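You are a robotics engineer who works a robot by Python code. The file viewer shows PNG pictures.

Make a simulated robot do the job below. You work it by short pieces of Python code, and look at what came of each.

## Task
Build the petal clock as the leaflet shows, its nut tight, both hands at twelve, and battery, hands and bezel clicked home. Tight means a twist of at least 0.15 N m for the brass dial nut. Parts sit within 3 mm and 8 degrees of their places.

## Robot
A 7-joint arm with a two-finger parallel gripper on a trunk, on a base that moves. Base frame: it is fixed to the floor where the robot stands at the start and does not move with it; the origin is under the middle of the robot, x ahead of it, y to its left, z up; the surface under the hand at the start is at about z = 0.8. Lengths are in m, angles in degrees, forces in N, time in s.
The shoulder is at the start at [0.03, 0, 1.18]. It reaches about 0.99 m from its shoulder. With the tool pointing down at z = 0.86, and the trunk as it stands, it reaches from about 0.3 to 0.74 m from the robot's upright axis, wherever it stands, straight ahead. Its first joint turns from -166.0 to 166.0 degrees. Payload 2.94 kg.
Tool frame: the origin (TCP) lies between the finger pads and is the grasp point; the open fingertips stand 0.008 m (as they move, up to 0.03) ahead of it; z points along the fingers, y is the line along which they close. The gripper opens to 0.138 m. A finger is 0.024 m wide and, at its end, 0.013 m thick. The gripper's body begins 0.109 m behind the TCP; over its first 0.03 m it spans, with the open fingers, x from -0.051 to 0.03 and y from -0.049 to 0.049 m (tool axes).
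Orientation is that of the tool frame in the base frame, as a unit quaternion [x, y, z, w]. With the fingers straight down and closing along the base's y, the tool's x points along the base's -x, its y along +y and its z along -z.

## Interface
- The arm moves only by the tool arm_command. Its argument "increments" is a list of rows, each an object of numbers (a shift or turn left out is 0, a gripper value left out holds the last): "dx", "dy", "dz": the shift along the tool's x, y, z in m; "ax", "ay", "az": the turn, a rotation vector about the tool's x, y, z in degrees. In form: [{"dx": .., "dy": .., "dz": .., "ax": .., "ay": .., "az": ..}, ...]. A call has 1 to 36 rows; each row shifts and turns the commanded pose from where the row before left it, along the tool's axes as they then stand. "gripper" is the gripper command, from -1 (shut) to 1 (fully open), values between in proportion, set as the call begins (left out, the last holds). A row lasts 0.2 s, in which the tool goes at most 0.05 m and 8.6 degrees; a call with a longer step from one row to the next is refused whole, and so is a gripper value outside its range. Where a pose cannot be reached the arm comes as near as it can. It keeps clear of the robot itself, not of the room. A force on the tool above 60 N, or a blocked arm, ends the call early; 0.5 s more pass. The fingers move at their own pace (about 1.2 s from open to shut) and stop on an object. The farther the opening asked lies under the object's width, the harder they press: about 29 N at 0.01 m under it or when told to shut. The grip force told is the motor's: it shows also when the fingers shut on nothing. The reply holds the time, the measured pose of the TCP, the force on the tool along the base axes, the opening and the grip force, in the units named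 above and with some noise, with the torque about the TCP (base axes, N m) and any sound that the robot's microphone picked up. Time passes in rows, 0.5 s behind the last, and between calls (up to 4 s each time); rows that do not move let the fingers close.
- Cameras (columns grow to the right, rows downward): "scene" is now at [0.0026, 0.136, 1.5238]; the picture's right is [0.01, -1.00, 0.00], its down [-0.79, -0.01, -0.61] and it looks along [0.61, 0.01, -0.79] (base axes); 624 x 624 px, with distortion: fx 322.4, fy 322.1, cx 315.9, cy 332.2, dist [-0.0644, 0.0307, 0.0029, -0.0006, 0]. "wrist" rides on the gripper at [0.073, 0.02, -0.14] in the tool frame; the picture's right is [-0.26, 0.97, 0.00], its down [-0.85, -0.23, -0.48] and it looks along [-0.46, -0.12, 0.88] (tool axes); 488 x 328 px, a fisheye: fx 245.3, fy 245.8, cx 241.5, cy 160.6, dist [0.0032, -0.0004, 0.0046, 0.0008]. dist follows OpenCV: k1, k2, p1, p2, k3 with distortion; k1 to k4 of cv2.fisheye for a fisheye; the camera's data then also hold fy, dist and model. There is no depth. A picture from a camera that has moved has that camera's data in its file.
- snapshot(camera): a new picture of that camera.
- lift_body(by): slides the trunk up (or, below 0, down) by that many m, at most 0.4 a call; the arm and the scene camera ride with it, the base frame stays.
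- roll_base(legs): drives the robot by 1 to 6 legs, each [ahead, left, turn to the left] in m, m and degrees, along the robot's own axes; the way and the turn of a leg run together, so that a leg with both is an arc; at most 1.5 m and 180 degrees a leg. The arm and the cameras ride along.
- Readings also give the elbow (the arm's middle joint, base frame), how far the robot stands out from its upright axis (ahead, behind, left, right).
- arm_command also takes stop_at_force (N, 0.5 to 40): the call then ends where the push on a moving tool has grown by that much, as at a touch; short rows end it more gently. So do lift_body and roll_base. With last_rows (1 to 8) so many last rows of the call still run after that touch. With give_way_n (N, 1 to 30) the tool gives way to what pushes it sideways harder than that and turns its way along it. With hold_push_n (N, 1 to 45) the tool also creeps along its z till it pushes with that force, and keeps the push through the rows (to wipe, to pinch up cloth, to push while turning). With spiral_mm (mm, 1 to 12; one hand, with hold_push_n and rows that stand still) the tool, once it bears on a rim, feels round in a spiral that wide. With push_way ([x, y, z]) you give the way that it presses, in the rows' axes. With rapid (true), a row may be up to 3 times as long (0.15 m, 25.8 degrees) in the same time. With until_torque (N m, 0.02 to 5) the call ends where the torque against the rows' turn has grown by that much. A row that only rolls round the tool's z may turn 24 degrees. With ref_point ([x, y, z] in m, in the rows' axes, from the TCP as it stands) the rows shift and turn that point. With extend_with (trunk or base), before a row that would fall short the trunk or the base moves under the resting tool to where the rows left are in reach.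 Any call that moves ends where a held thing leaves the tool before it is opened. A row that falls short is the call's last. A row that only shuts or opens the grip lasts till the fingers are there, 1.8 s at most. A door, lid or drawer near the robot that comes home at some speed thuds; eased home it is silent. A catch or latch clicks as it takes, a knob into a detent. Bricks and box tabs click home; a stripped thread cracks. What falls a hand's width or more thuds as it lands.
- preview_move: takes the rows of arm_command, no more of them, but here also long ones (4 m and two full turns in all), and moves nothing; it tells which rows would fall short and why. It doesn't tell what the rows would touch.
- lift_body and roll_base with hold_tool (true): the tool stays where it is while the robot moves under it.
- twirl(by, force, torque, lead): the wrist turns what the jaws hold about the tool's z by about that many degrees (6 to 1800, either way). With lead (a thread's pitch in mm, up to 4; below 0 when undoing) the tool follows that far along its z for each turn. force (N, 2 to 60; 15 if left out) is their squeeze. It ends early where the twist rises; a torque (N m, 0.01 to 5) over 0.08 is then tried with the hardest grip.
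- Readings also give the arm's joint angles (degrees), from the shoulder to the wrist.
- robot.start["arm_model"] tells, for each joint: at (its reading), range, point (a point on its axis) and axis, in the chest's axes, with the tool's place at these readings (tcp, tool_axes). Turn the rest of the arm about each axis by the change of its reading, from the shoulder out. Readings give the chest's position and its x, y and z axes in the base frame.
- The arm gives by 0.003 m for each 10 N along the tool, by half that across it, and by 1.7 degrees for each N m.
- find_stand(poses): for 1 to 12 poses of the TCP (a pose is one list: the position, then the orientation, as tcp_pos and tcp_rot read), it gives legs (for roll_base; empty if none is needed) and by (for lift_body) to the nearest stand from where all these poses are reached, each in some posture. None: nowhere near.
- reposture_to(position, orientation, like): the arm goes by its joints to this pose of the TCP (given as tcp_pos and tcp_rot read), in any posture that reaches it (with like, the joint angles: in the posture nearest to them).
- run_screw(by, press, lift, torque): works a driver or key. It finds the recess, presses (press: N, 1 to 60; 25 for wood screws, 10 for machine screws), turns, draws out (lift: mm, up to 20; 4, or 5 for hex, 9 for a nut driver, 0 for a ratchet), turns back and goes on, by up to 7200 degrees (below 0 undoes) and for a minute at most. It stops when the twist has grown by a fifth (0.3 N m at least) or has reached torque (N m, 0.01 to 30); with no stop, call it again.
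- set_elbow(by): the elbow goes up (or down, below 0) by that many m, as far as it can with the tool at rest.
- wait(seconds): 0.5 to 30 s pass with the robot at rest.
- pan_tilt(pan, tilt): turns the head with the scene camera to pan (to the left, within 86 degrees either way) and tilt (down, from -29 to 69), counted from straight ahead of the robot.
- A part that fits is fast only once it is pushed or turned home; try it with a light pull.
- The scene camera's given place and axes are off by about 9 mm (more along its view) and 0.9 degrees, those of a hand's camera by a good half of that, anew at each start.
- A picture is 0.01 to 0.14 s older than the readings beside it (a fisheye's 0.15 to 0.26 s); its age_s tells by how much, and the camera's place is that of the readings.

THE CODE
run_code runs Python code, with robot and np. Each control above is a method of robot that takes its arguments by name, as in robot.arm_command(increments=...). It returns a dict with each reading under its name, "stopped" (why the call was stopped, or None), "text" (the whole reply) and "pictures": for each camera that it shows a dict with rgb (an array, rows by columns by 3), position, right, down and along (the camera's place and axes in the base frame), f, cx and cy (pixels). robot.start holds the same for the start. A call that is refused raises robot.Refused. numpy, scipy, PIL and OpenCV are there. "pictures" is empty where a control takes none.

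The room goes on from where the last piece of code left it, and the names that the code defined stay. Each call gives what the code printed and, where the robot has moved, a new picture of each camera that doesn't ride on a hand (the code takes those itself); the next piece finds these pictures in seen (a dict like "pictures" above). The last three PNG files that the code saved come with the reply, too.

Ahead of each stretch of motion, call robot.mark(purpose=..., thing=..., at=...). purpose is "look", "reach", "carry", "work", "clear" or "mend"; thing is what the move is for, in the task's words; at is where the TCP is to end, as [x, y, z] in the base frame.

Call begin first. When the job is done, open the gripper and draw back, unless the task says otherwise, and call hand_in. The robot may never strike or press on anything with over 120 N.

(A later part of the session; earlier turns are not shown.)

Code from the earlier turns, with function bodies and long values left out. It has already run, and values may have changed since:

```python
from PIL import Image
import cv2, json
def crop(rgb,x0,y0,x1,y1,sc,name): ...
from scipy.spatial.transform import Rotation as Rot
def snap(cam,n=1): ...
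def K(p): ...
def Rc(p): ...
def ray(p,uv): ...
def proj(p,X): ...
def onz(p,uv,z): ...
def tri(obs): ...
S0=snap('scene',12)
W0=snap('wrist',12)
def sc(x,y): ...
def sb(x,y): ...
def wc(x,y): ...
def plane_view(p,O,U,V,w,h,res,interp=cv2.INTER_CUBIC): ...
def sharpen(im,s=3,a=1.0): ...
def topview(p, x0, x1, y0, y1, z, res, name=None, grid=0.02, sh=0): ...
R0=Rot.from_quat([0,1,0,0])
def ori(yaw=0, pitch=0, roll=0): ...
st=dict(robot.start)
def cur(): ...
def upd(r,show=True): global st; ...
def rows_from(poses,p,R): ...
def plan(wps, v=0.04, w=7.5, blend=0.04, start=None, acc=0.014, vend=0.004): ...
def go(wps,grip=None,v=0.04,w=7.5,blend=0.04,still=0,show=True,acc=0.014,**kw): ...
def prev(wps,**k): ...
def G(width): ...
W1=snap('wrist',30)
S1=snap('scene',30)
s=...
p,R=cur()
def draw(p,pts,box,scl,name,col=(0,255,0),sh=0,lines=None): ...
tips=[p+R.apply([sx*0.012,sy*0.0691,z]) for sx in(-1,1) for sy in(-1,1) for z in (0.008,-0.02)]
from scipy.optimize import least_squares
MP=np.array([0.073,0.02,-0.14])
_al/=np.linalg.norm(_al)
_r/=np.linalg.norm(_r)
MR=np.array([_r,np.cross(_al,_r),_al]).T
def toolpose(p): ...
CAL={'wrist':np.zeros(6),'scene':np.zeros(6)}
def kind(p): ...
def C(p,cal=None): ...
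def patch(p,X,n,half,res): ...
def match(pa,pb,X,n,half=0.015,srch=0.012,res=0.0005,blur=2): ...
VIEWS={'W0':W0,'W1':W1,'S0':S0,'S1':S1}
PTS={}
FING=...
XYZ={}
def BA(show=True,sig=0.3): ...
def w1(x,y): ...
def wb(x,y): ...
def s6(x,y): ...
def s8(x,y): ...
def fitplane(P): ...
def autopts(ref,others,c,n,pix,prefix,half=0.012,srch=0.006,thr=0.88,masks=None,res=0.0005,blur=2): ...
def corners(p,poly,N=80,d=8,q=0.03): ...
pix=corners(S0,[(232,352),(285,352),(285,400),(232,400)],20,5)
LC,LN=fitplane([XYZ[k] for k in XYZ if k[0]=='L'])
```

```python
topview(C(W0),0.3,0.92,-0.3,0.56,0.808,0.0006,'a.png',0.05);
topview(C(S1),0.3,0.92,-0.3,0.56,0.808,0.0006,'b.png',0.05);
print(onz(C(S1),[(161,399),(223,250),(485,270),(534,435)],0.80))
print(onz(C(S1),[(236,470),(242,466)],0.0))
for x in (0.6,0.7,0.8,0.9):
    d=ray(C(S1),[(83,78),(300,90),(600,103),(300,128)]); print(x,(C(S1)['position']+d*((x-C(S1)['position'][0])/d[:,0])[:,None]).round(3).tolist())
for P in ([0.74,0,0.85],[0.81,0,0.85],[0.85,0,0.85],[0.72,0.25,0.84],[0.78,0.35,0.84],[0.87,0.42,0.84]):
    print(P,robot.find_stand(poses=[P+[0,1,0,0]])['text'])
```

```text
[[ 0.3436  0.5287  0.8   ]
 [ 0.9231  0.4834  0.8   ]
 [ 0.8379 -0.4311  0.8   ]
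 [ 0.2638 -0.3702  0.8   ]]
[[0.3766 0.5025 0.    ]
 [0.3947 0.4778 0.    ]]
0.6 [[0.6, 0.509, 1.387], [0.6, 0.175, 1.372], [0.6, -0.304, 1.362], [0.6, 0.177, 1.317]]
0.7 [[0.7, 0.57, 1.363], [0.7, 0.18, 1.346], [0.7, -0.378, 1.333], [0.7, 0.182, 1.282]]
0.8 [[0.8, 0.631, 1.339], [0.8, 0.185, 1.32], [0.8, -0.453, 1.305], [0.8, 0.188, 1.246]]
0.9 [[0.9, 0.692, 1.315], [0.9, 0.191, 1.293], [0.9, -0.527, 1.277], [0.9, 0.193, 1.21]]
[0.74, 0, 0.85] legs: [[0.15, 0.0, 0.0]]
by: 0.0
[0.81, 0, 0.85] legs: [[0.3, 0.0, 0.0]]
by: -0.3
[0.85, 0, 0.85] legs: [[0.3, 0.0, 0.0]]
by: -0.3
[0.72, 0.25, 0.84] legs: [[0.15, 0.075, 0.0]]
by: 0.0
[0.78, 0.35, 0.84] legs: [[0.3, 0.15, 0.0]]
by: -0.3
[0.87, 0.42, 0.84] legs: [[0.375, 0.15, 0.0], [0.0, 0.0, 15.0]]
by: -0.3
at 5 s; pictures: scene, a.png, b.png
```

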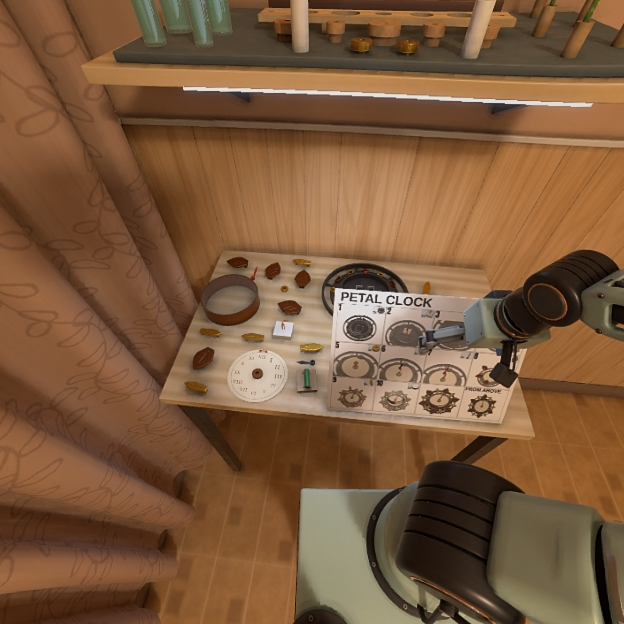

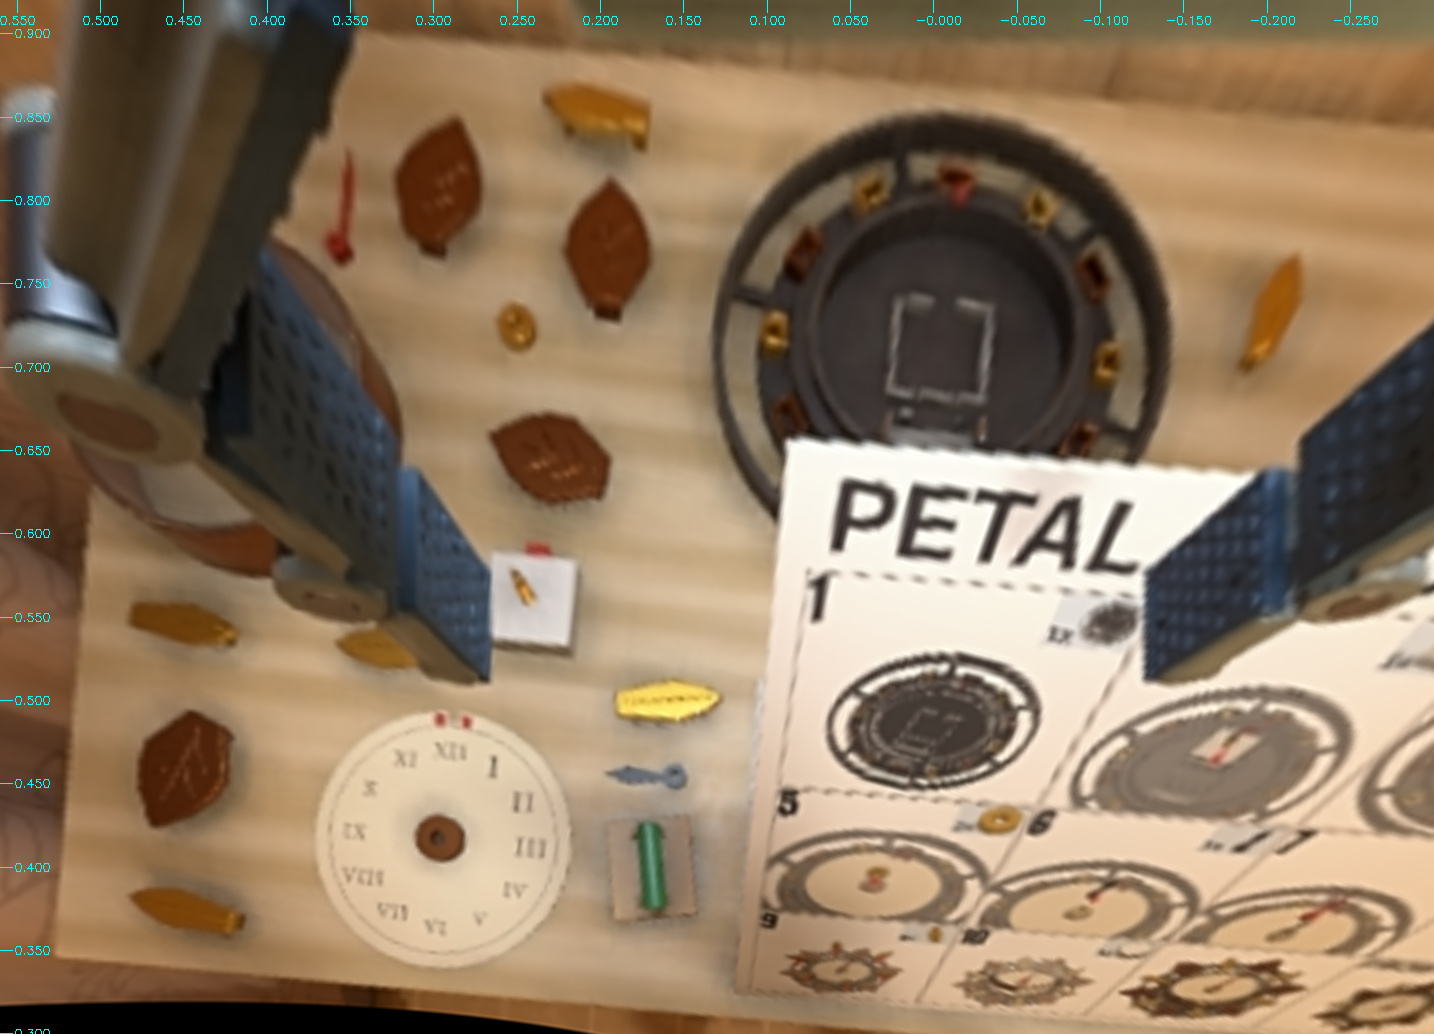

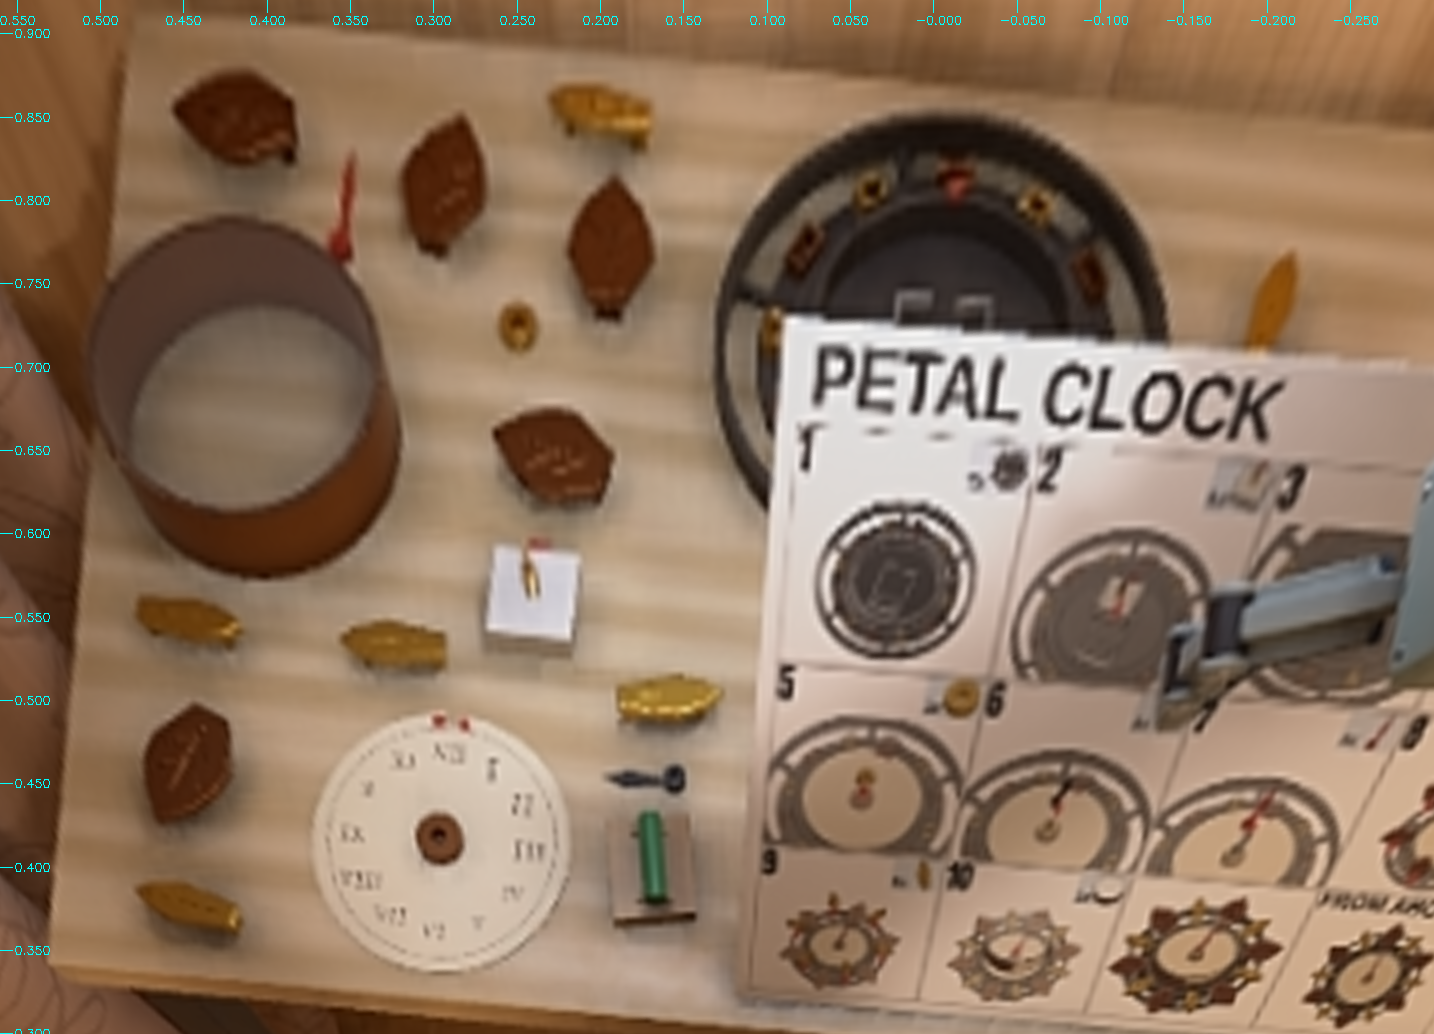

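```python
robot.mark(purpose='reach',thing='clock movement',at=[0.558,0.238,0.84])
r=go([([0.355,0.12,1.10],ori(-2,5)),([0.43,0.225,1.06],ori(-4.5,0))],grip=G(0.078),blend=0.08); print(r['elbow'],r['joint angles'])
r=upd(robot.roll_base(legs=[[0.08,0.01,0]])); print(r['text'])
def look(name,n=8,scene=False):
    VIEWS[name]=snap('wrist',n)
    VIEWS[name]['opening']=st['opening']
    if scene: VIEWS['S'+name]=snap('scene',n)
    return VIEWS[name]
W2=look('W2',10,True)
draw(W2,None,(0,0,488,328),3,'a.png');
topview(C(W2),0.3,0.92,-0.3,0.56,0.808,0.0006,'b.png',0.05);
```

```text
t 7.8 pos [0.4335 0.2259 1.0601] yaw,pit,roll [-4.59 -0.22 -0.12] F [0.5, -0.4, -0.5] T [0.02, 0.01, -0.01] open 0.0775 g 0.1 stopped None {}
[0.2444, -0.0334, 1.4667] [17.3, 34.2, 62.0, 104.8, -34.1, 62.4, 62.1]
t 9.2 pos [0.5144 0.2352 1.058 ] yaw,pit,roll [-4.47 -0.11 -0.  ] F [-0.8, 0.6, 0.5] T [0.0, 0.0, 0.02] open 0.0775 g 0.0 stopped None {}
t: 9.2
tcp_pos: [0.5144, 0.2352, 1.058]
tcp_rot: [0.039, 0.999, 0.0, -0.001]
ft_force: [-0.8, 0.6, 0.5]
torque: [0.0, 0.0, 0.02]
opening: 0.0775
gripper_force: 0.0
joint angles: [17.4, 34.1, 62.1, 104.9, -34.1, 62.3, 62.1]
elbow: [0.323, -0.0228, 1.4698]
trunk travel left (down, up): [-0.4, 0.053]
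robot x, y, heading: [0.0795, 0.0131, -0.2]
stands out: [0.486, 0.283, 0.288, 0.283]
chest position: [0.0814, 0.0099, 1.1802]
chest axes: [[1.0, 0.0, -0.0003], [0.0, 1.0, 0.0], [0.0003, 0.0, 1.0]]
head pan, tilt: [0.7, 52.3]
at 9 s; pictures: scene, a.png, b.png
```

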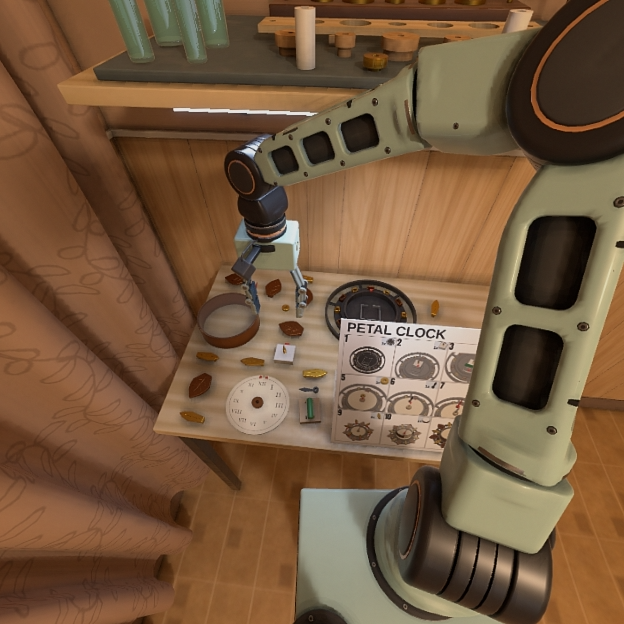

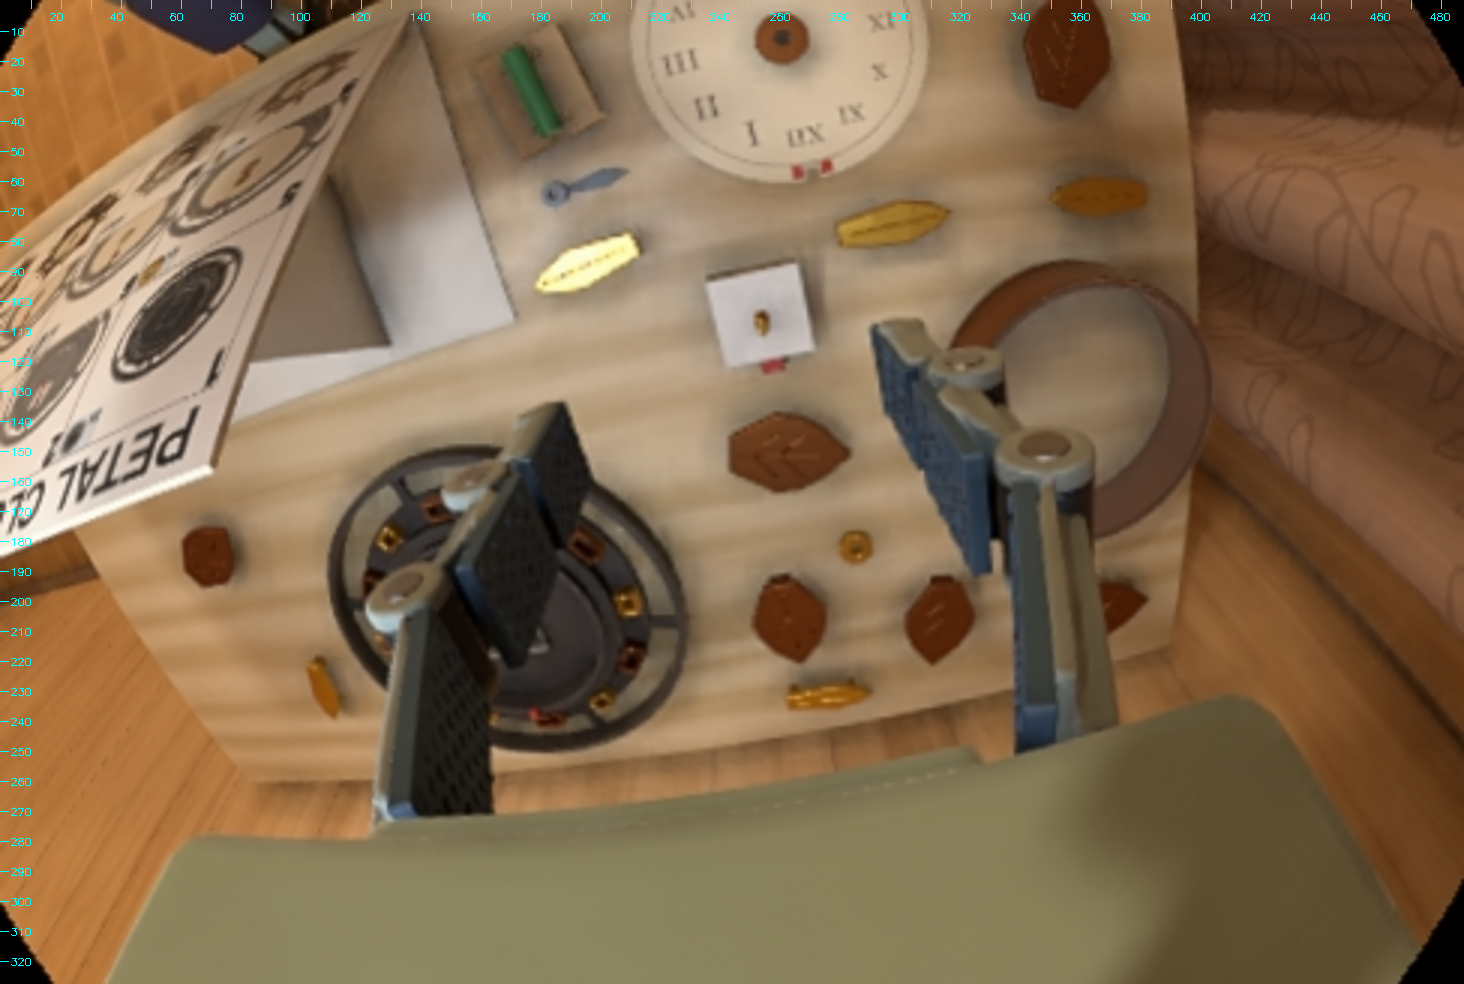

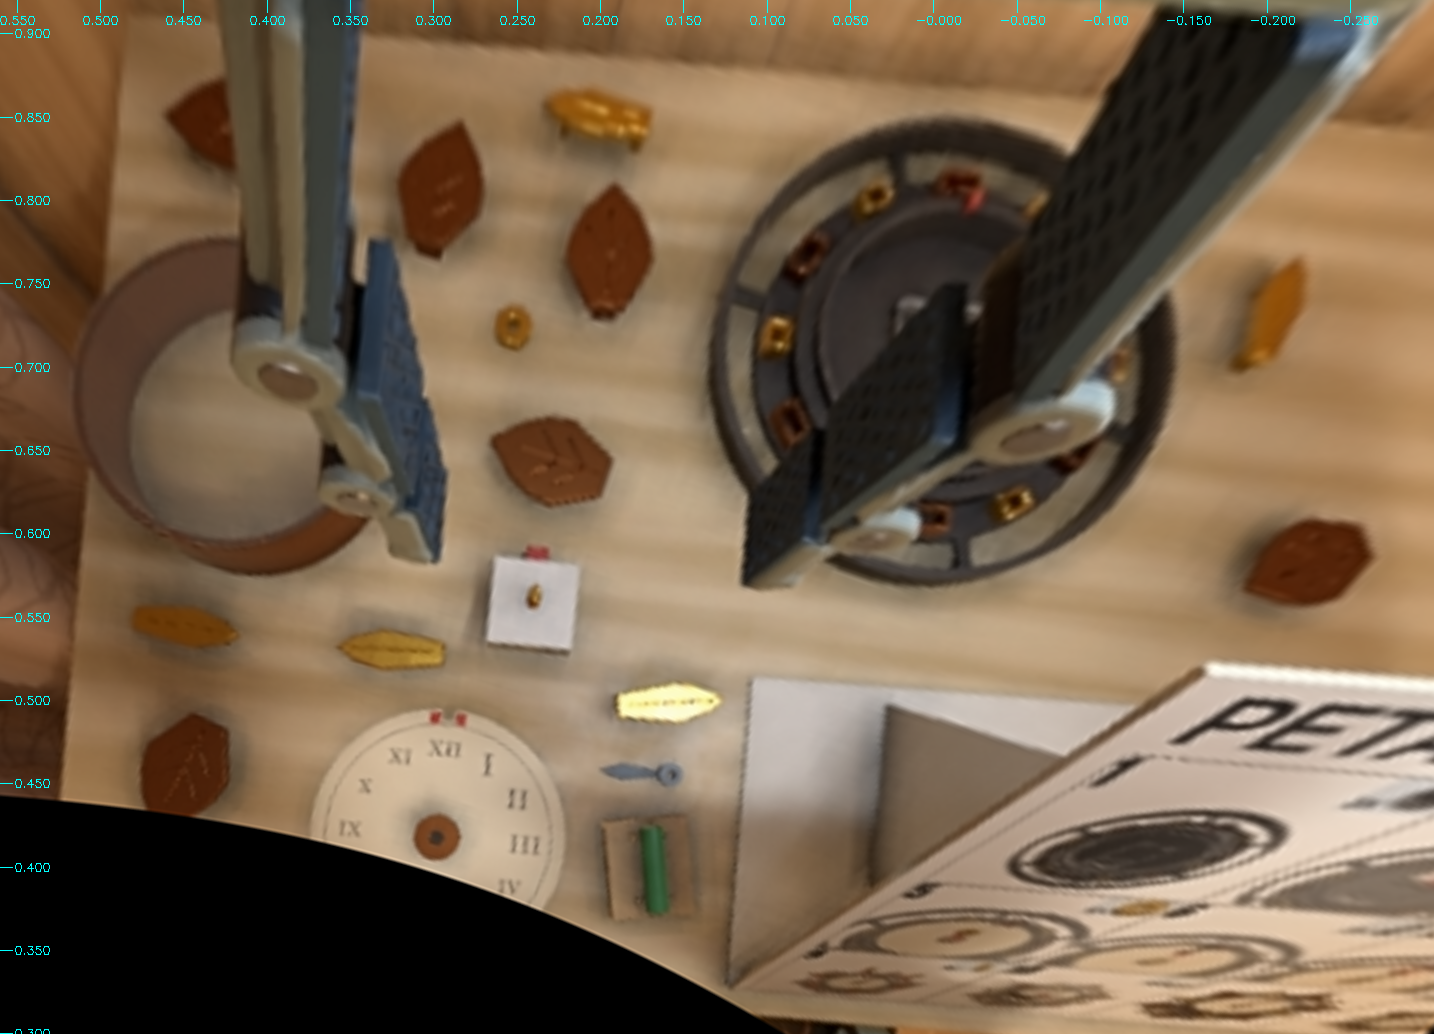

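```python
UP=np.array([0,0,1.])
def extend(names,ref_pref,new,n=UP,half=0.012,srch=0.005,thr=0.85,blur=2,res=0.0005):
    cnt=0
    for k in names:
        ref=[v for v in ref_pref if v in PTS[k]]
        if not ref: continue
        pr=C(VIEWS[ref[0]]); d=ray(pr,PTS[k][ref[0]])[0]; X=pr['position']+d*((XYZ[k]-pr['position'])@d)
        m,s=match(pr,C(VIEWS[new]),X,n,half,srch,res,blur)
        if s>thr: PTS[k][new]=m; cnt+=1
    print(new,cnt,'of',len(names))
extend([k for k in XYZ if k[0]=='D'],['W0'],'W2',half=0.012,blur=3,thr=0.8)
extend([k for k in XYZ if k[0]=='D'],['S0'],'SW2',half=0.012,blur=3,thr=0.8)
extend([k for k in XYZ if k[0]=='L'],['S0'],'SW2',LN,half=0.016,blur=3,thr=0.9)
# petals as landmarks
PET={'b1':(0.642,0.229),'b2':(0.769,0.196),'b3':(0.808,0.296),'b4':(0.46,0.449),'b5':(0.85,0.418),'b6':(0.583,-0.225),'g1':(0.5,0.16),'g2':(0.531,0.325),'g3':(0.546,0.45),'g4':(0.374,0.448),'g5':(0.852,0.2),'g6':(0.732,-0.203)}
for k in ['b1','b2','b3','g1','g2','g3','g5','g6']:
    X=np.r_[PET[k],0.812]; ob={'W2':proj(C(W2),X)[0]}
    for o in ['W0','S1','SW2']:
        m,s=match(C(W2),C(VIEWS[o]),X,UP,0.04,0.008,0.0005,3)
        if s>0.85: ob[o]=m
    print(k,list(ob)); PTS['P'+k]=ob
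BA(sig=0.3)
for k in XYZ:
    if k[0]=='P' or (k[0]=='D' and 'W2' in PTS[k]): print(k,XYZ[k],{v:np.round(proj(C(VIEWS[v]),XYZ[k])[0]-uv,1).tolist() for v,uv in PTS[k].items()})
print('shelf',tri([(C(S1),np.array((82.5,65.))),(C(VIEWS['SW2']),np.array((59.,84.)))]),tri([(C(S1),np.array((184,88.))),(C(VIEWS['SW2']),np.array((174.,109.)))]))
def tipz(w):
    s0=np.sin(np.radians(-3.5)); return 0.008+0.1*(np.sqrt(1-(s0+w/0.2)**2)-np.sqrt(1-(s0+0.69)**2))
def tipsof(p):
    t,R=toolpose(p); w=p['opening']; return [t+R.apply([sx*0.012,sy*w/2,tipz(w)]) for sx in(-1,1) for sy in(-1,1)]
draw(C(W2),tipsof(W2),(160,80,320,190),9,'a.png');
draw(C(VIEWS['SW2']),tipsof(W2),(210,190,330,330),9,'b.png');
```

```text
W2 8 of 20
SW2 19 of 20
SW2 69 of 89
b1 ['W2', 'W0', 'S1', 'SW2']
b2 ['W2', 'W0', 'S1']
b3 ['W2', 'W0', 'S1', 'SW2']
g1 ['W2']
g2 ['W2', 'SW2']
g3 ['W2', 'SW2']
g5 ['W2', 'W0', 'S1']
g6 ['W2', 'W0', 'SW2']
wrist [-0.41  5.92 -0.27 -0.12  0.16 -0.93] sd [0.52 0.64 0.81 0.14 0.04 0.05]
scene [-4.21 -6.75 -6.72 -0.82 -0.1  -0.33] sd [0.88 1.46 1.08 0.12 0.06 0.06]
W0 116 rms 0.12 max 0.63; W1 90 rms 0.11 max 0.81; S0 113 rms 0.08 max 0.4; SW2 93 rms 0.15 max 1.46; W2 15 rms 0.21 max 0.45; S1 4 rms 0.18 max 0.27; 
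[0.1 0.2] [-0.3  0. ] [0.1 0.2] [0.6 0.5] 
D2 [0.4253 0.2918 0.8024] {'S0': [0.0, 0.4], 'W0': [0.3, 0.4], 'W1': [0.2, -0.1], 'W2': [-0.3, 0.2], 'SW2': [-0.1, 0.2]}
D4 [0.4835 0.2908 0.8012] {'S0': [0.0, -0.0], 'W0': [0.3, 0.1], 'W1': [-0.1, -0.2], 'W2': [-0.2, -0.0], 'SW2': [-0.1, -0.2]}
D5 [0.4107 0.2412 0.8006] {'S0': [-0.0, 0.0], 'W0': [0.3, 0.2], 'W1': [-0.2, -0.0], 'W2': [-0.3, -0.1], 'SW2': [-0.1, -0.0]}
D8 [0.4406 0.2492 0.8005] {'S0': [-0.1, -0.0], 'W0': [0.3, 0.3], 'W1': [-0.4, -0.0], 'W2': [-0.3, -0.2], 'SW2': [-0.2, -0.1]}
D10 [0.4647 0.2647 0.8012] {'S0': [-0.1, 0.0], 'W0': [0.4, 0.1], 'W1': [-0.1, -0.1], 'W2': [-0.4, 0.0], 'SW2': [-0.1, -0.0]}
D11 [0.4639 0.321  0.8013] {'S0': [-0.0, -0.1], 'W0': [0.4, 0.1], 'W1': [-0.2, -0.1], 'W2': [-0.2, -0.1], 'SW2': [-0.0, 0.0]}
D12 [0.4675 0.2892 0.801 ] {'S0': [-0.0, 0.0], 'W0': [0.4, 0.2], 'W1': [-0.3, -0.0], 'W2': [-0.1, -0.2], 'SW2': [0.0, -0.1]}
D14 [0.4471 0.3428 0.8017] {'S0': [-0.0, 0.0], 'W0': [0.3, 0.0], 'W1': [-0.2, -0.0], 'W2': [-0.3, -0.0], 'SW2': [-0.1, -0.1]}
Pb1 [0.643  0.2289 0.8059] {'W2': [-0.2, 0.2], 'W0': [-0.0, -0.0], 'S1': [-0.2, 0.3], 'SW2': [-0.3, -0.1]}
Pb2 [0.7706 0.1963 0.8064] {'W2': [-0.0, 0.2], 'W0': [0.1, -0.1], 'S1': [-0.0, 0.2]}
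Pb3 [0.8074 0.2967 0.8092] {'W2': [-0.2, 0.3], 'W0': [-0.0, -0.1], 'S1': [-0.1, 0.1], 'SW2': [-0.2, 0.0]}
Pg2 [0.5315 0.3268 0.801 ] {'W2': [-0.2, 0.1], 'SW2': [-1.5, 0.0]}
Pg3 [0.5468 0.4557 0.7997] {'W2': [-0.3, 0.0], 'SW2': [-0.7, -0.1]}
Pg5 [0.8632 0.1992 0.798 ] {'W2': [-0.0, 0.4], 'W0': [0.0, -0.1], 'S1': [-0.1, 0.2]}
Pg6 [ 0.7372 -0.211   0.8015] {'W2': [-0.0, 0.1], 'W0': [-0.0, -0.2], 'SW2': [-0.0, -0.1]}
shelf (array([0.5352, 0.461 , 1.4163]), [array([0.1, 0.2]), array([-0.2, -0.2])]) (array([0.5247, 0.3293, 1.3945]), [array([0.1, 0.1]), array([-0.1, -0.1])])
at 9 s; pictures: a.png, b.png
```

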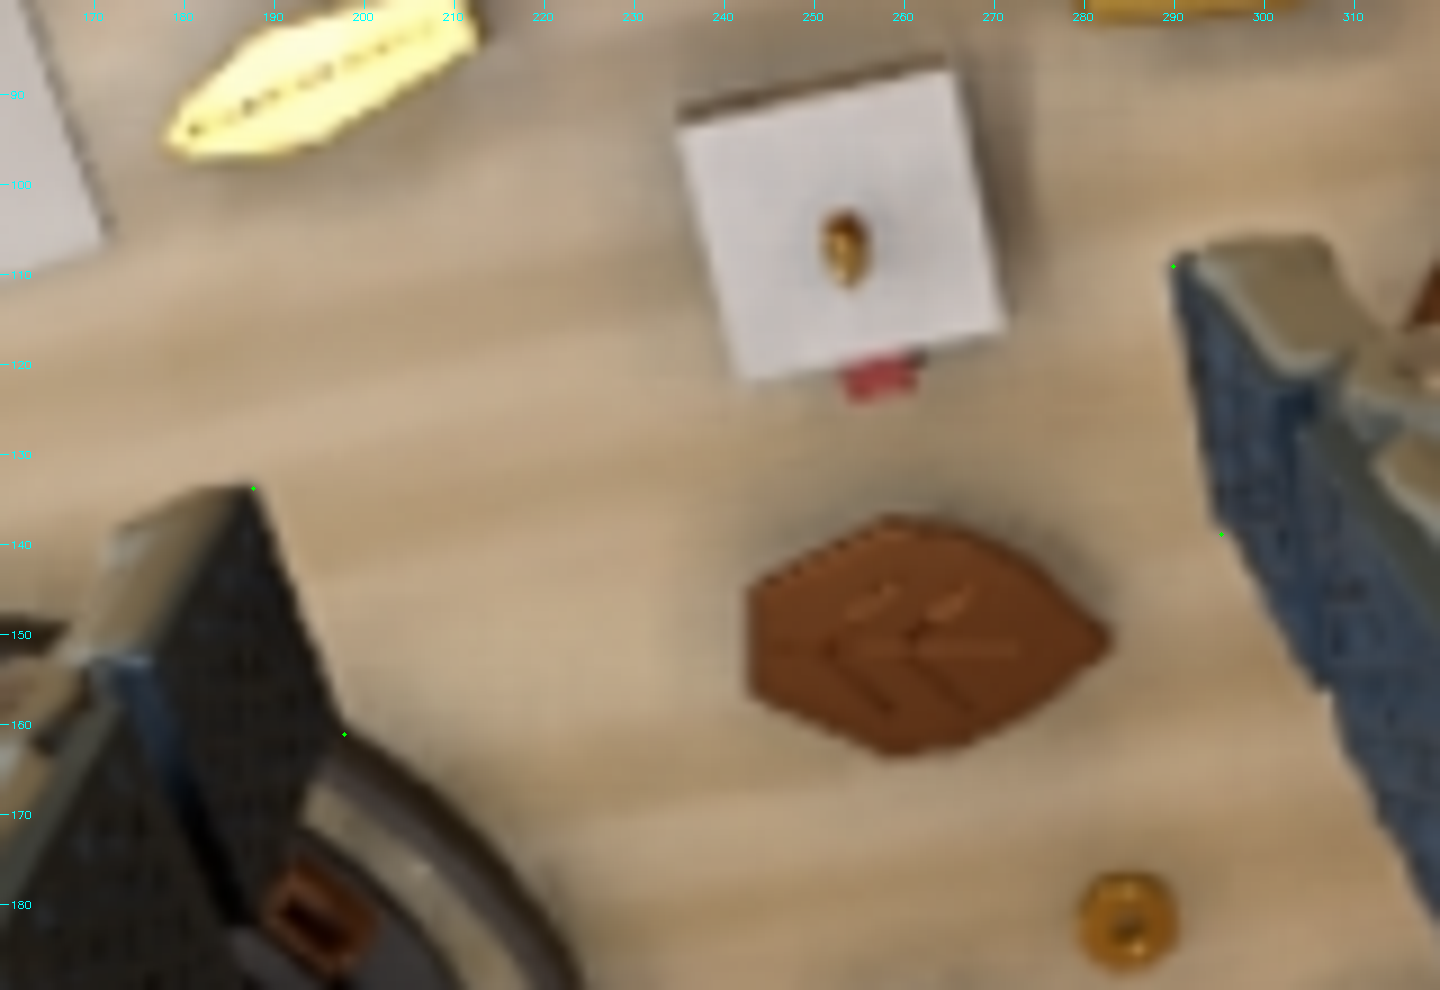

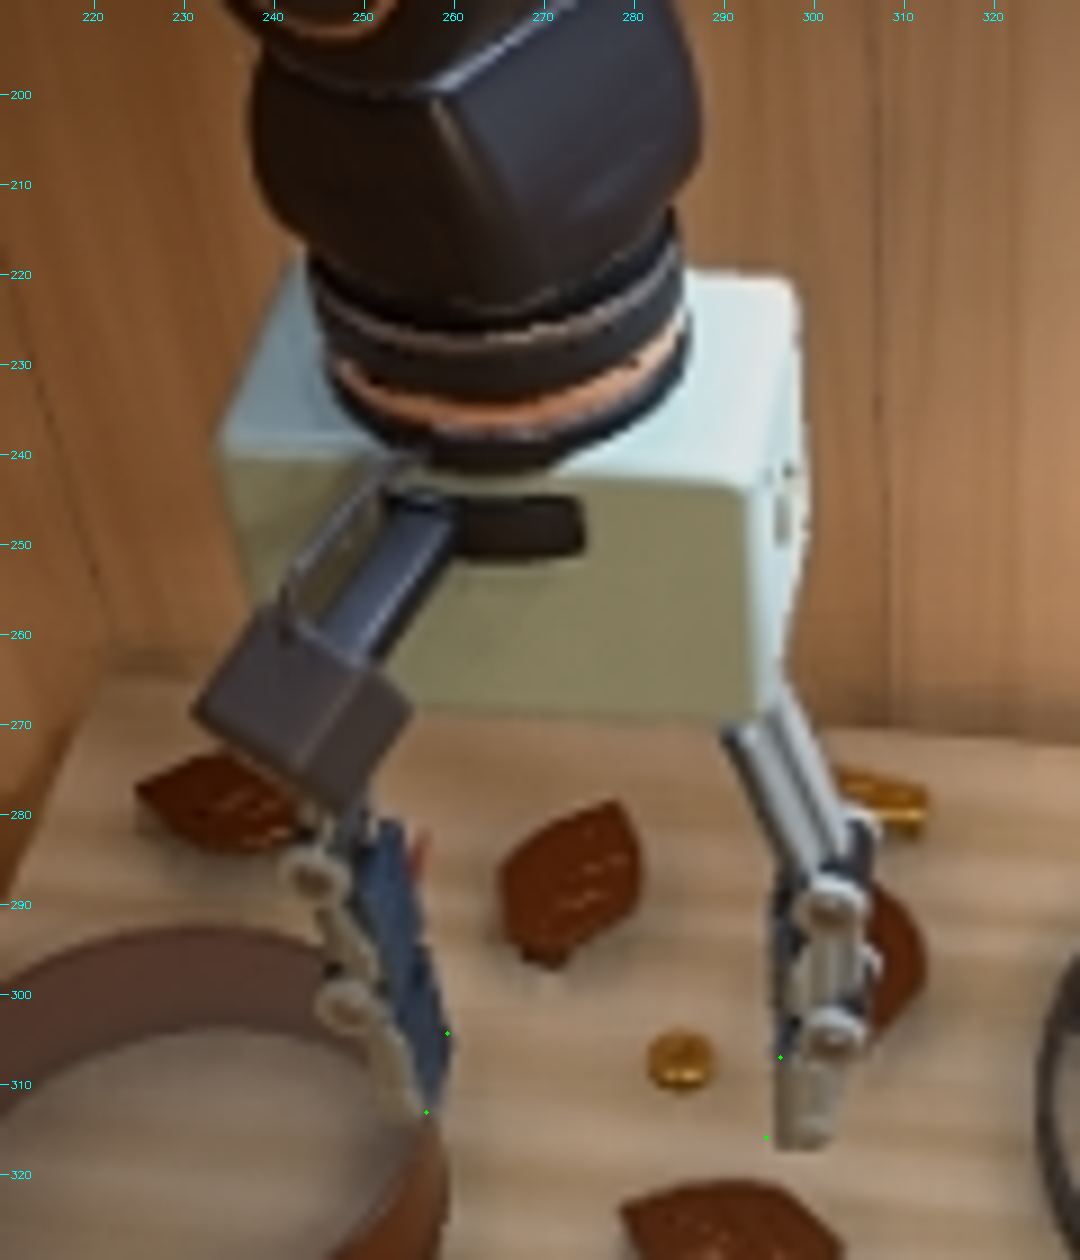

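```python
def armclear(wrist,elbow):
    # clearance of the forearm axis to shelf (x>edge, z>1.385) and to leaflet slab
    t=np.linspace(0,1,30)[:,None]; P=np.array(elbow)*(1-t)+np.array(wrist)*t
    dx=np.maximum(0.50+0.082*P[:,1]-P[:,0],0); dz=np.maximum(1.385-P[:,2],0); ds=np.hypot(dx,dz).min()
    E=np.array([[0.47+0.075*(y-0.11),y,1.067] for y in np.linspace(-0.32,0.115,44)])
    dl=np.linalg.norm(P[:,None]-E[None],axis=2).min()
    return round(ds,3),round(dl,3)
def armnow():
    p,R=cur(); w=p-0.272*R.apply([0,0,1]); s=np.array(st['chest position'])+[0.03,0,0]; e=np.array(st['elbow'])
    u=(w-s)/np.linalg.norm(w-s); pe=(e-s)-u*((e-s)@u); up=UP-u*u[2]; up/=np.linalg.norm(up); rt=np.cross(u,up)
    print('elbow',e,'swivel',round(np.degrees(np.arctan2(pe@rt,pe@up)),1),'clear shelf,leaflet',armclear(w,e),'q',st['joint angles'])
armnow()
r=go([([0.556,0.239,0.905],ori(-4.5))]); armnow()
W3=look('W3',10)
draw(C(W3),tipsof(W3),(0,0,488,328),3,'a.png');
draw(C(W3),tipsof(W3),(190,60,310,160),11,'b.png');
```

```text
elbow [ 0.323  -0.0228  1.4698] swivel 30.5 clear shelf,leaflet (np.float64(0.045), np.float64(0.292)) q [17.4, 34.1, 62.1, 104.9, -34.1, 62.3, 62.1]
t 11.2 pos [0.5559 0.2399 0.9067] yaw,pit,roll [-4.47 -0.11 -0.  ] F [0.4, 0.3, 0.1] T [-0.01, -0.03, 0.0] open 0.0775 g 0.1 stopped None {}
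elbow [0.4088 0.0006 1.3902] swivel 34.5 clear shelf,leaflet (np.float64(0.075), np.float64(0.181)) q [6.7, 51.3, 47.0, 101.5, -48.3, 49.9, 67.6]
at 11 s; pictures: scene, a.png, b.png
```

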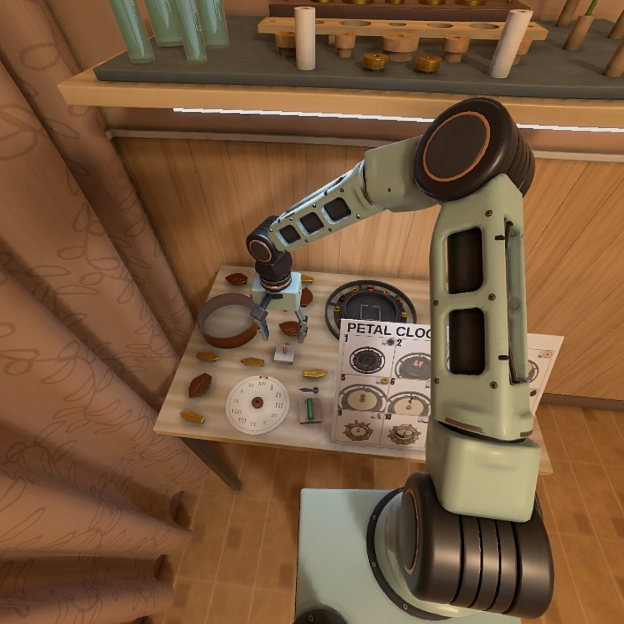

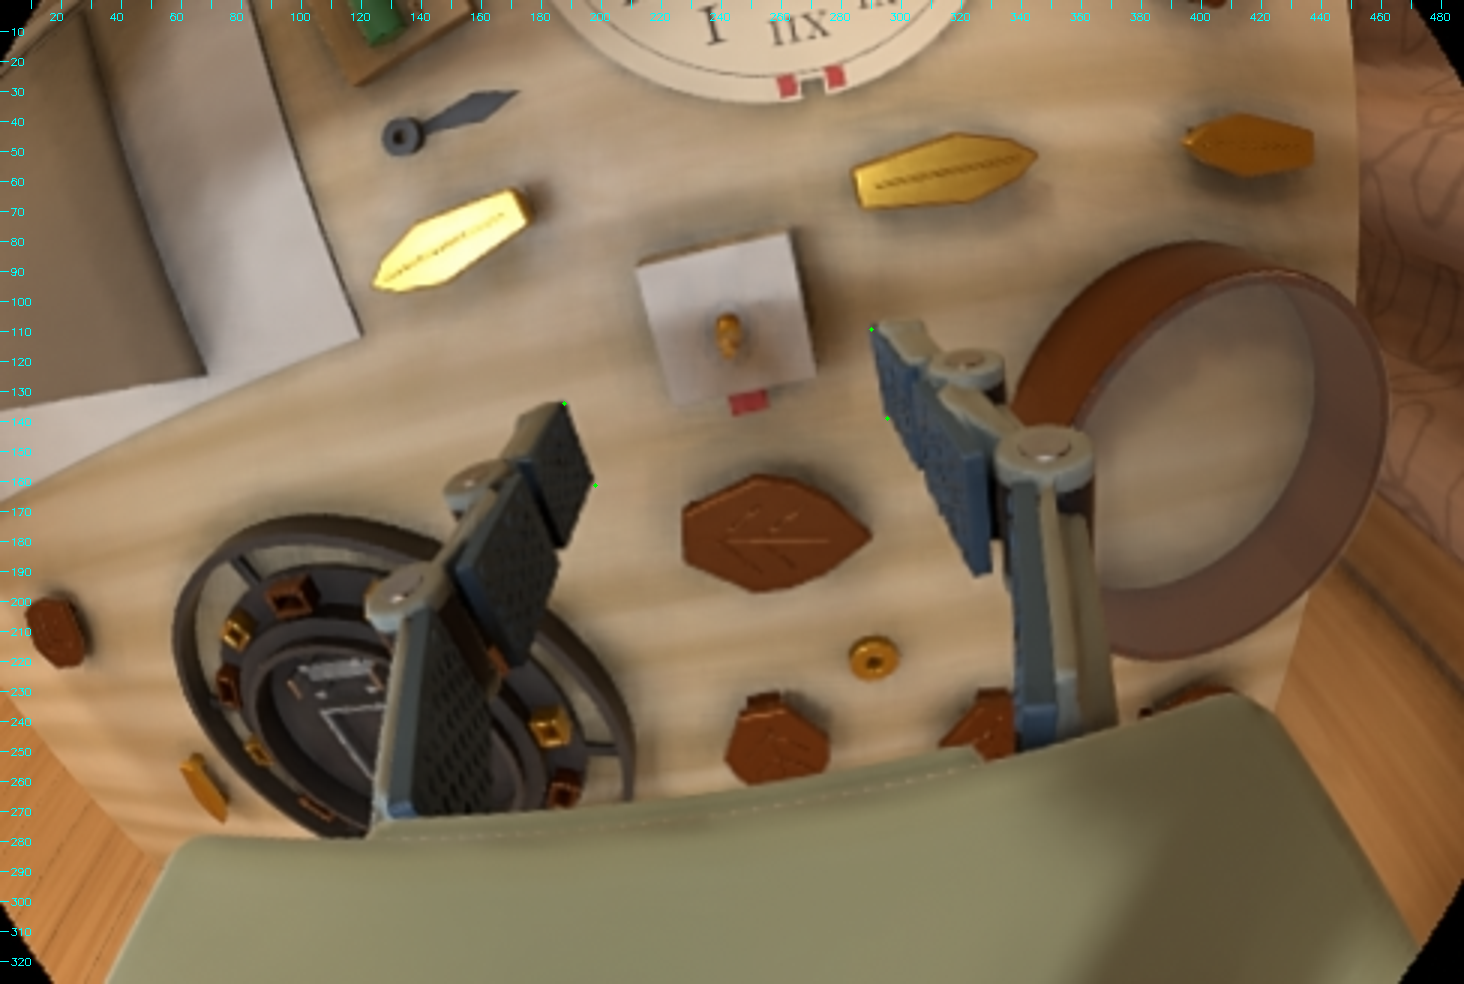

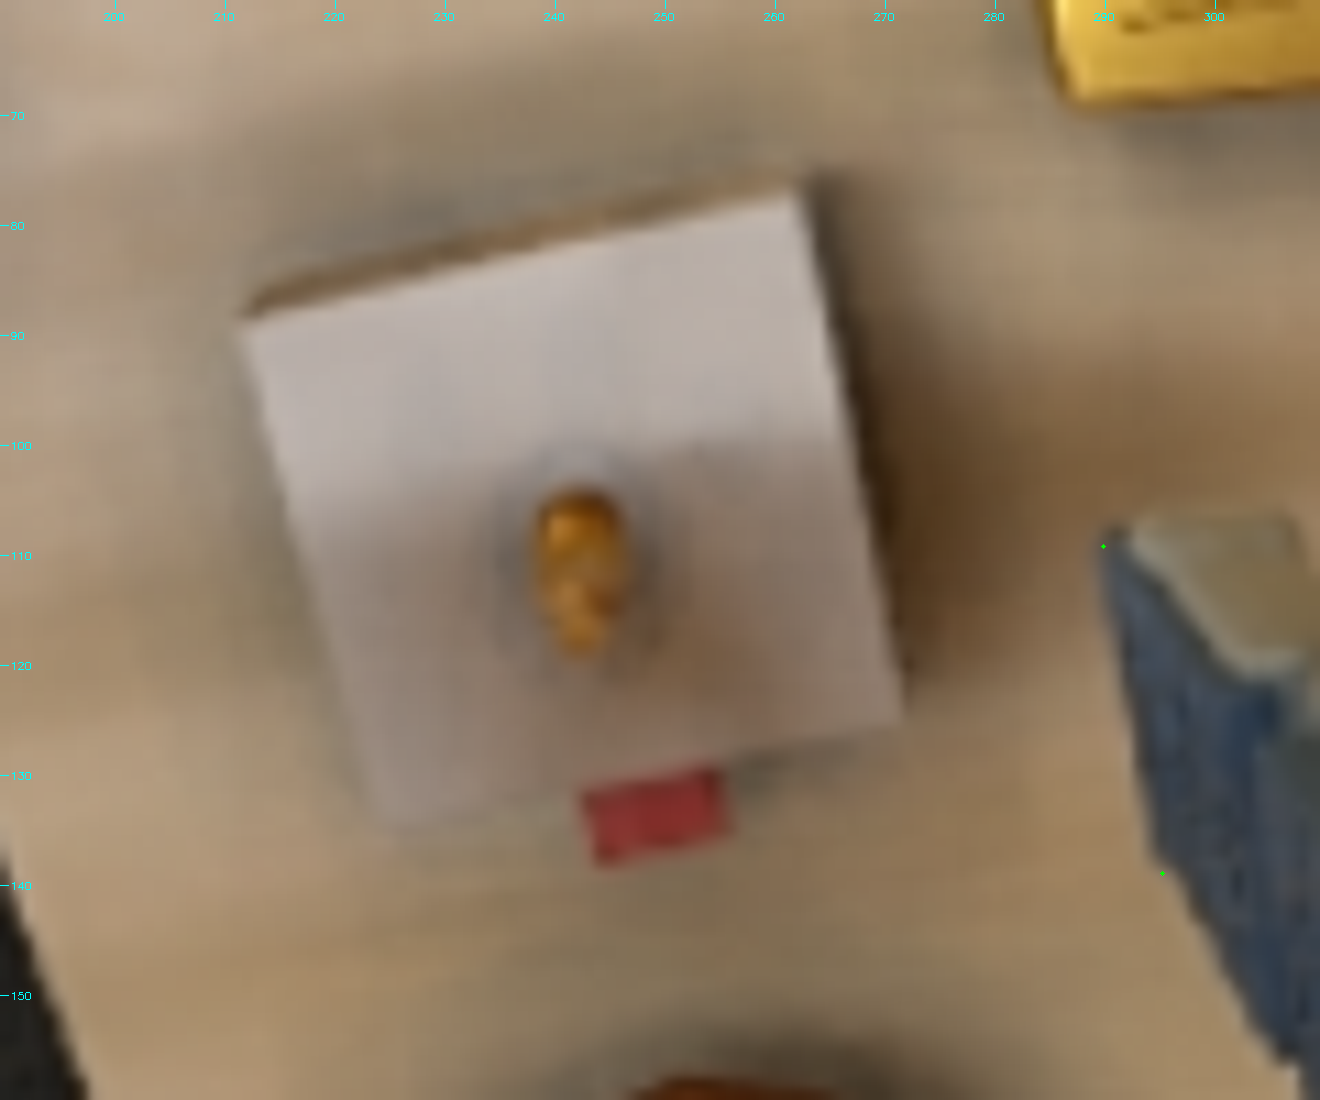

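```python
def cur():
    return toolpose(robot.snapshot(camera='wrist')['pictures']['wrist'])
print(cur()[0],st['tcp_pos'],(cur()[1]*R0.inv()).as_euler('ZYX',degrees=True))
def px(box,scl): return lambda x,y:np.array((box[0]+x/scl-.5,box[1]+y/scl-.5))
a=px((160,80),9); b=px((190,60),11)
PTS['m0']={'W2':a(678,127),'W3':b(240,323)}
PTS['m1']={'W2':a(954,69),'W3':b(800,190)}
PTS['m2']={'W2':a(1006,329),'W3':b(904,721)}
PTS['m3']={'W2':a(740,382),'W3':b(377,835)}
PTS['mtab']={'W2':a(878,378),'W3':b(654,816)}
for k in ['Pg2','Pg3','mvtab']: PTS.pop(k); XYZ.pop(k)
extend(['D4','D12','D11','D10'],['W2'],'W3',half=0.010,blur=2,thr=0.8)
for k,X,h in [('hh',[0.455,0.16,0.803],0.015),('nutc',[0.723,0.252,0.805],0.016),('Pb1',XYZ['Pb1'],0.035),('g2',[0.531,0.325,0.81],0.035),('notch',[0.489,0.291,0.802],0.014),('corner',[0.512,0.108,0.8],0.012)]:
    ob={'W3':proj(C(W3),X)[0]}
    for o in ['W2','W0','S1','SW2']:
        m,s=match(C(W3),C(VIEWS[o]),np.array(X),UP,h,0.006,0.0005,3)
        if s>0.85: ob[o]=m
    print(k,list(ob)); PTS[k]=ob
FING+=[('W2',[0.012,-0.03875,tipz(0.0775)],a(254,484),1.2),('W2',[-0.012,-0.03875,tipz(0.0775)],a(346,733),1.2),('W2',[0.012,0.03875,tipz(0.0775)],a(1171,254),1.2),('W2',[-0.012,0.03875,tipz(0.0775)],a(1216,530),1.2)]
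BA(sig=0.3)
def rep(ks):
    for k in ks:
        if k in XYZ: print(k,XYZ[k],{v:np.round(proj(C(VIEWS[v]),XYZ[k])[0]-uv,1).tolist() for v,uv in PTS[k].items()})
rep(['m0','m1','m2','m3','mtab','hh','nutc','Pb1','g2','notch','corner','D12'])
M=np.array([XYZ['m%d'%i] for i in range(4)]); print(M.mean(0),[np.linalg.norm(M[i]-M[i-1]) for i in range(4)])
for z in (0.812,0.816):
    Q=onz(C(W3),[PTS['m%d'%i]['W3'] for i in range(4)],z); d=(Q[2]+Q[3]-Q[0]-Q[1]); e=Q[1]+Q[2]-Q[0]-Q[3]; print(z,Q.mean(0),np.linalg.norm(d)/2,np.linalg.norm(e)/2,np.degrees(np.arctan2(d[1],d[0])),np.degrees(np.arctan2(-e[0],e[1])))
draw(C(W3),None,(50,160,220,285),8,'a.png',sh=0.6);
draw(C(W0),None,(165,185,295,260),10,'b.png',sh=0.6);
draw(C(S1),None,(268,315,298,345),30,'c.png',sh=0.3);
```

```text
[0.5557 0.2395 0.9069] [0.5559, 0.2399, 0.9067] [-4.5142  0.2325 -0.1953]
W3 1 of 4
hh ['W3', 'W2', 'W0', 'S1', 'SW2']
nutc ['W3', 'W2', 'W0', 'S1', 'SW2']
Pb1 ['W3', 'W2', 'W0', 'S1', 'SW2']
g2 ['W3']
notch ['W3', 'W2', 'W0', 'S1', 'SW2']
corner ['W3', 'W2']
wrist [-0.11  7.57 -0.85  0.26  0.09 -0.94] sd [0.37 0.42 0.69 0.07 0.04 0.05]
scene [ -4.42 -10.24  -7.68  -1.12  -0.1   -0.32] sd [0.75 1.01 0.86 0.07 0.05 0.06]
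W0 118 rms 0.12 max 0.7; W1 90 rms 0.11 max 0.78; S0 112 rms 0.09 max 0.37; SW2 94 rms 0.1 max 0.41; W2 22 rms 0.38 max 1.51; W3 11 rms 0.15 max 0.4; S1 7 rms 0.15 max 0.3; 
[ 0.4 -0.6] [-0.1 -0.6] [-0.5 -0.5] [ 0.1 -0.2] [-0. -0.] [-0.1 -0.4] [-0.1  0.9] [0.3 0. ] 
m0 [0.5228 0.2211 0.8308] {'W2': [-0.0, 0.0], 'W3': [0.0, -0.0]}
m1 [0.525  0.268  0.8439] {'W2': [-0.4, 0.1], 'W3': [0.2, -0.0]}
m2 [0.5837 0.2632 0.8054] {'W2': [-0.7, 0.0], 'W3': [0.2, -0.0]}
m3 [0.5692 0.2162 0.8324] {'W2': [-0.1, -0.2], 'W3': [0.1, 0.1]}
mtab [0.5818 0.2381 0.8156] {'W2': [-0.5, -0.2], 'W3': [0.2, 0.1]}
hh [0.4541 0.159  0.8013] {'W3': [0.1, -0.0], 'W2': [-1.5, 0.0], 'W0': [0.4, 0.1], 'S1': [0.1, 0.1], 'SW2': [-0.0, 0.1]}
nutc [0.7284 0.252  0.7987] {'W3': [0.2, 0.0], 'W2': [-0.4, 0.2], 'W0': [0.0, -0.0], 'S1': [0.1, 0.3], 'SW2': [-0.1, 0.1]}
Pb1 [0.6419 0.2294 0.8075] {'W3': [0.2, 0.0], 'W2': [-0.7, -0.0], 'W0': [0.0, 0.0], 'S1': [-0.1, 0.1], 'SW2': [-0.0, -0.0]}
notch [0.4889 0.2913 0.8018] {'W3': [0.1, 0.3], 'W2': [-0.7, -0.5], 'W0': [0.3, -0.1], 'S1': [0.2, -0.0], 'SW2': [-0.1, 0.0]}
corner [0.511  0.1126 0.8082] {'W3': [0.0, 0.1], 'W2': [-0.0, -0.2]}
D12 [0.466  0.2895 0.8011] {'S0': [-0.1, 0.0], 'W0': [0.4, 0.3], 'W1': [-0.3, -0.0], 'W2': [-0.2, -0.2], 'SW2': [0.0, -0.0]}
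[0.5502 0.2421 0.8281] [np.float64(0.04669665971597597), np.float64(0.048757230713531885), np.float64(0.07042548700830537), np.float64(0.05605980952595305)]
0.812 [0.5533 0.2402 0.812 ] 0.05122931500648675 0.05134780552520443 -6.314163451063736 -5.388429339494352
0.816 [0.5523 0.2406 0.816 ] 0.05037347607912226 0.0504899870906296 -6.314163451063717 -5.388429339494393
at 11 s; pictures: a.png, b.png, c.png
```

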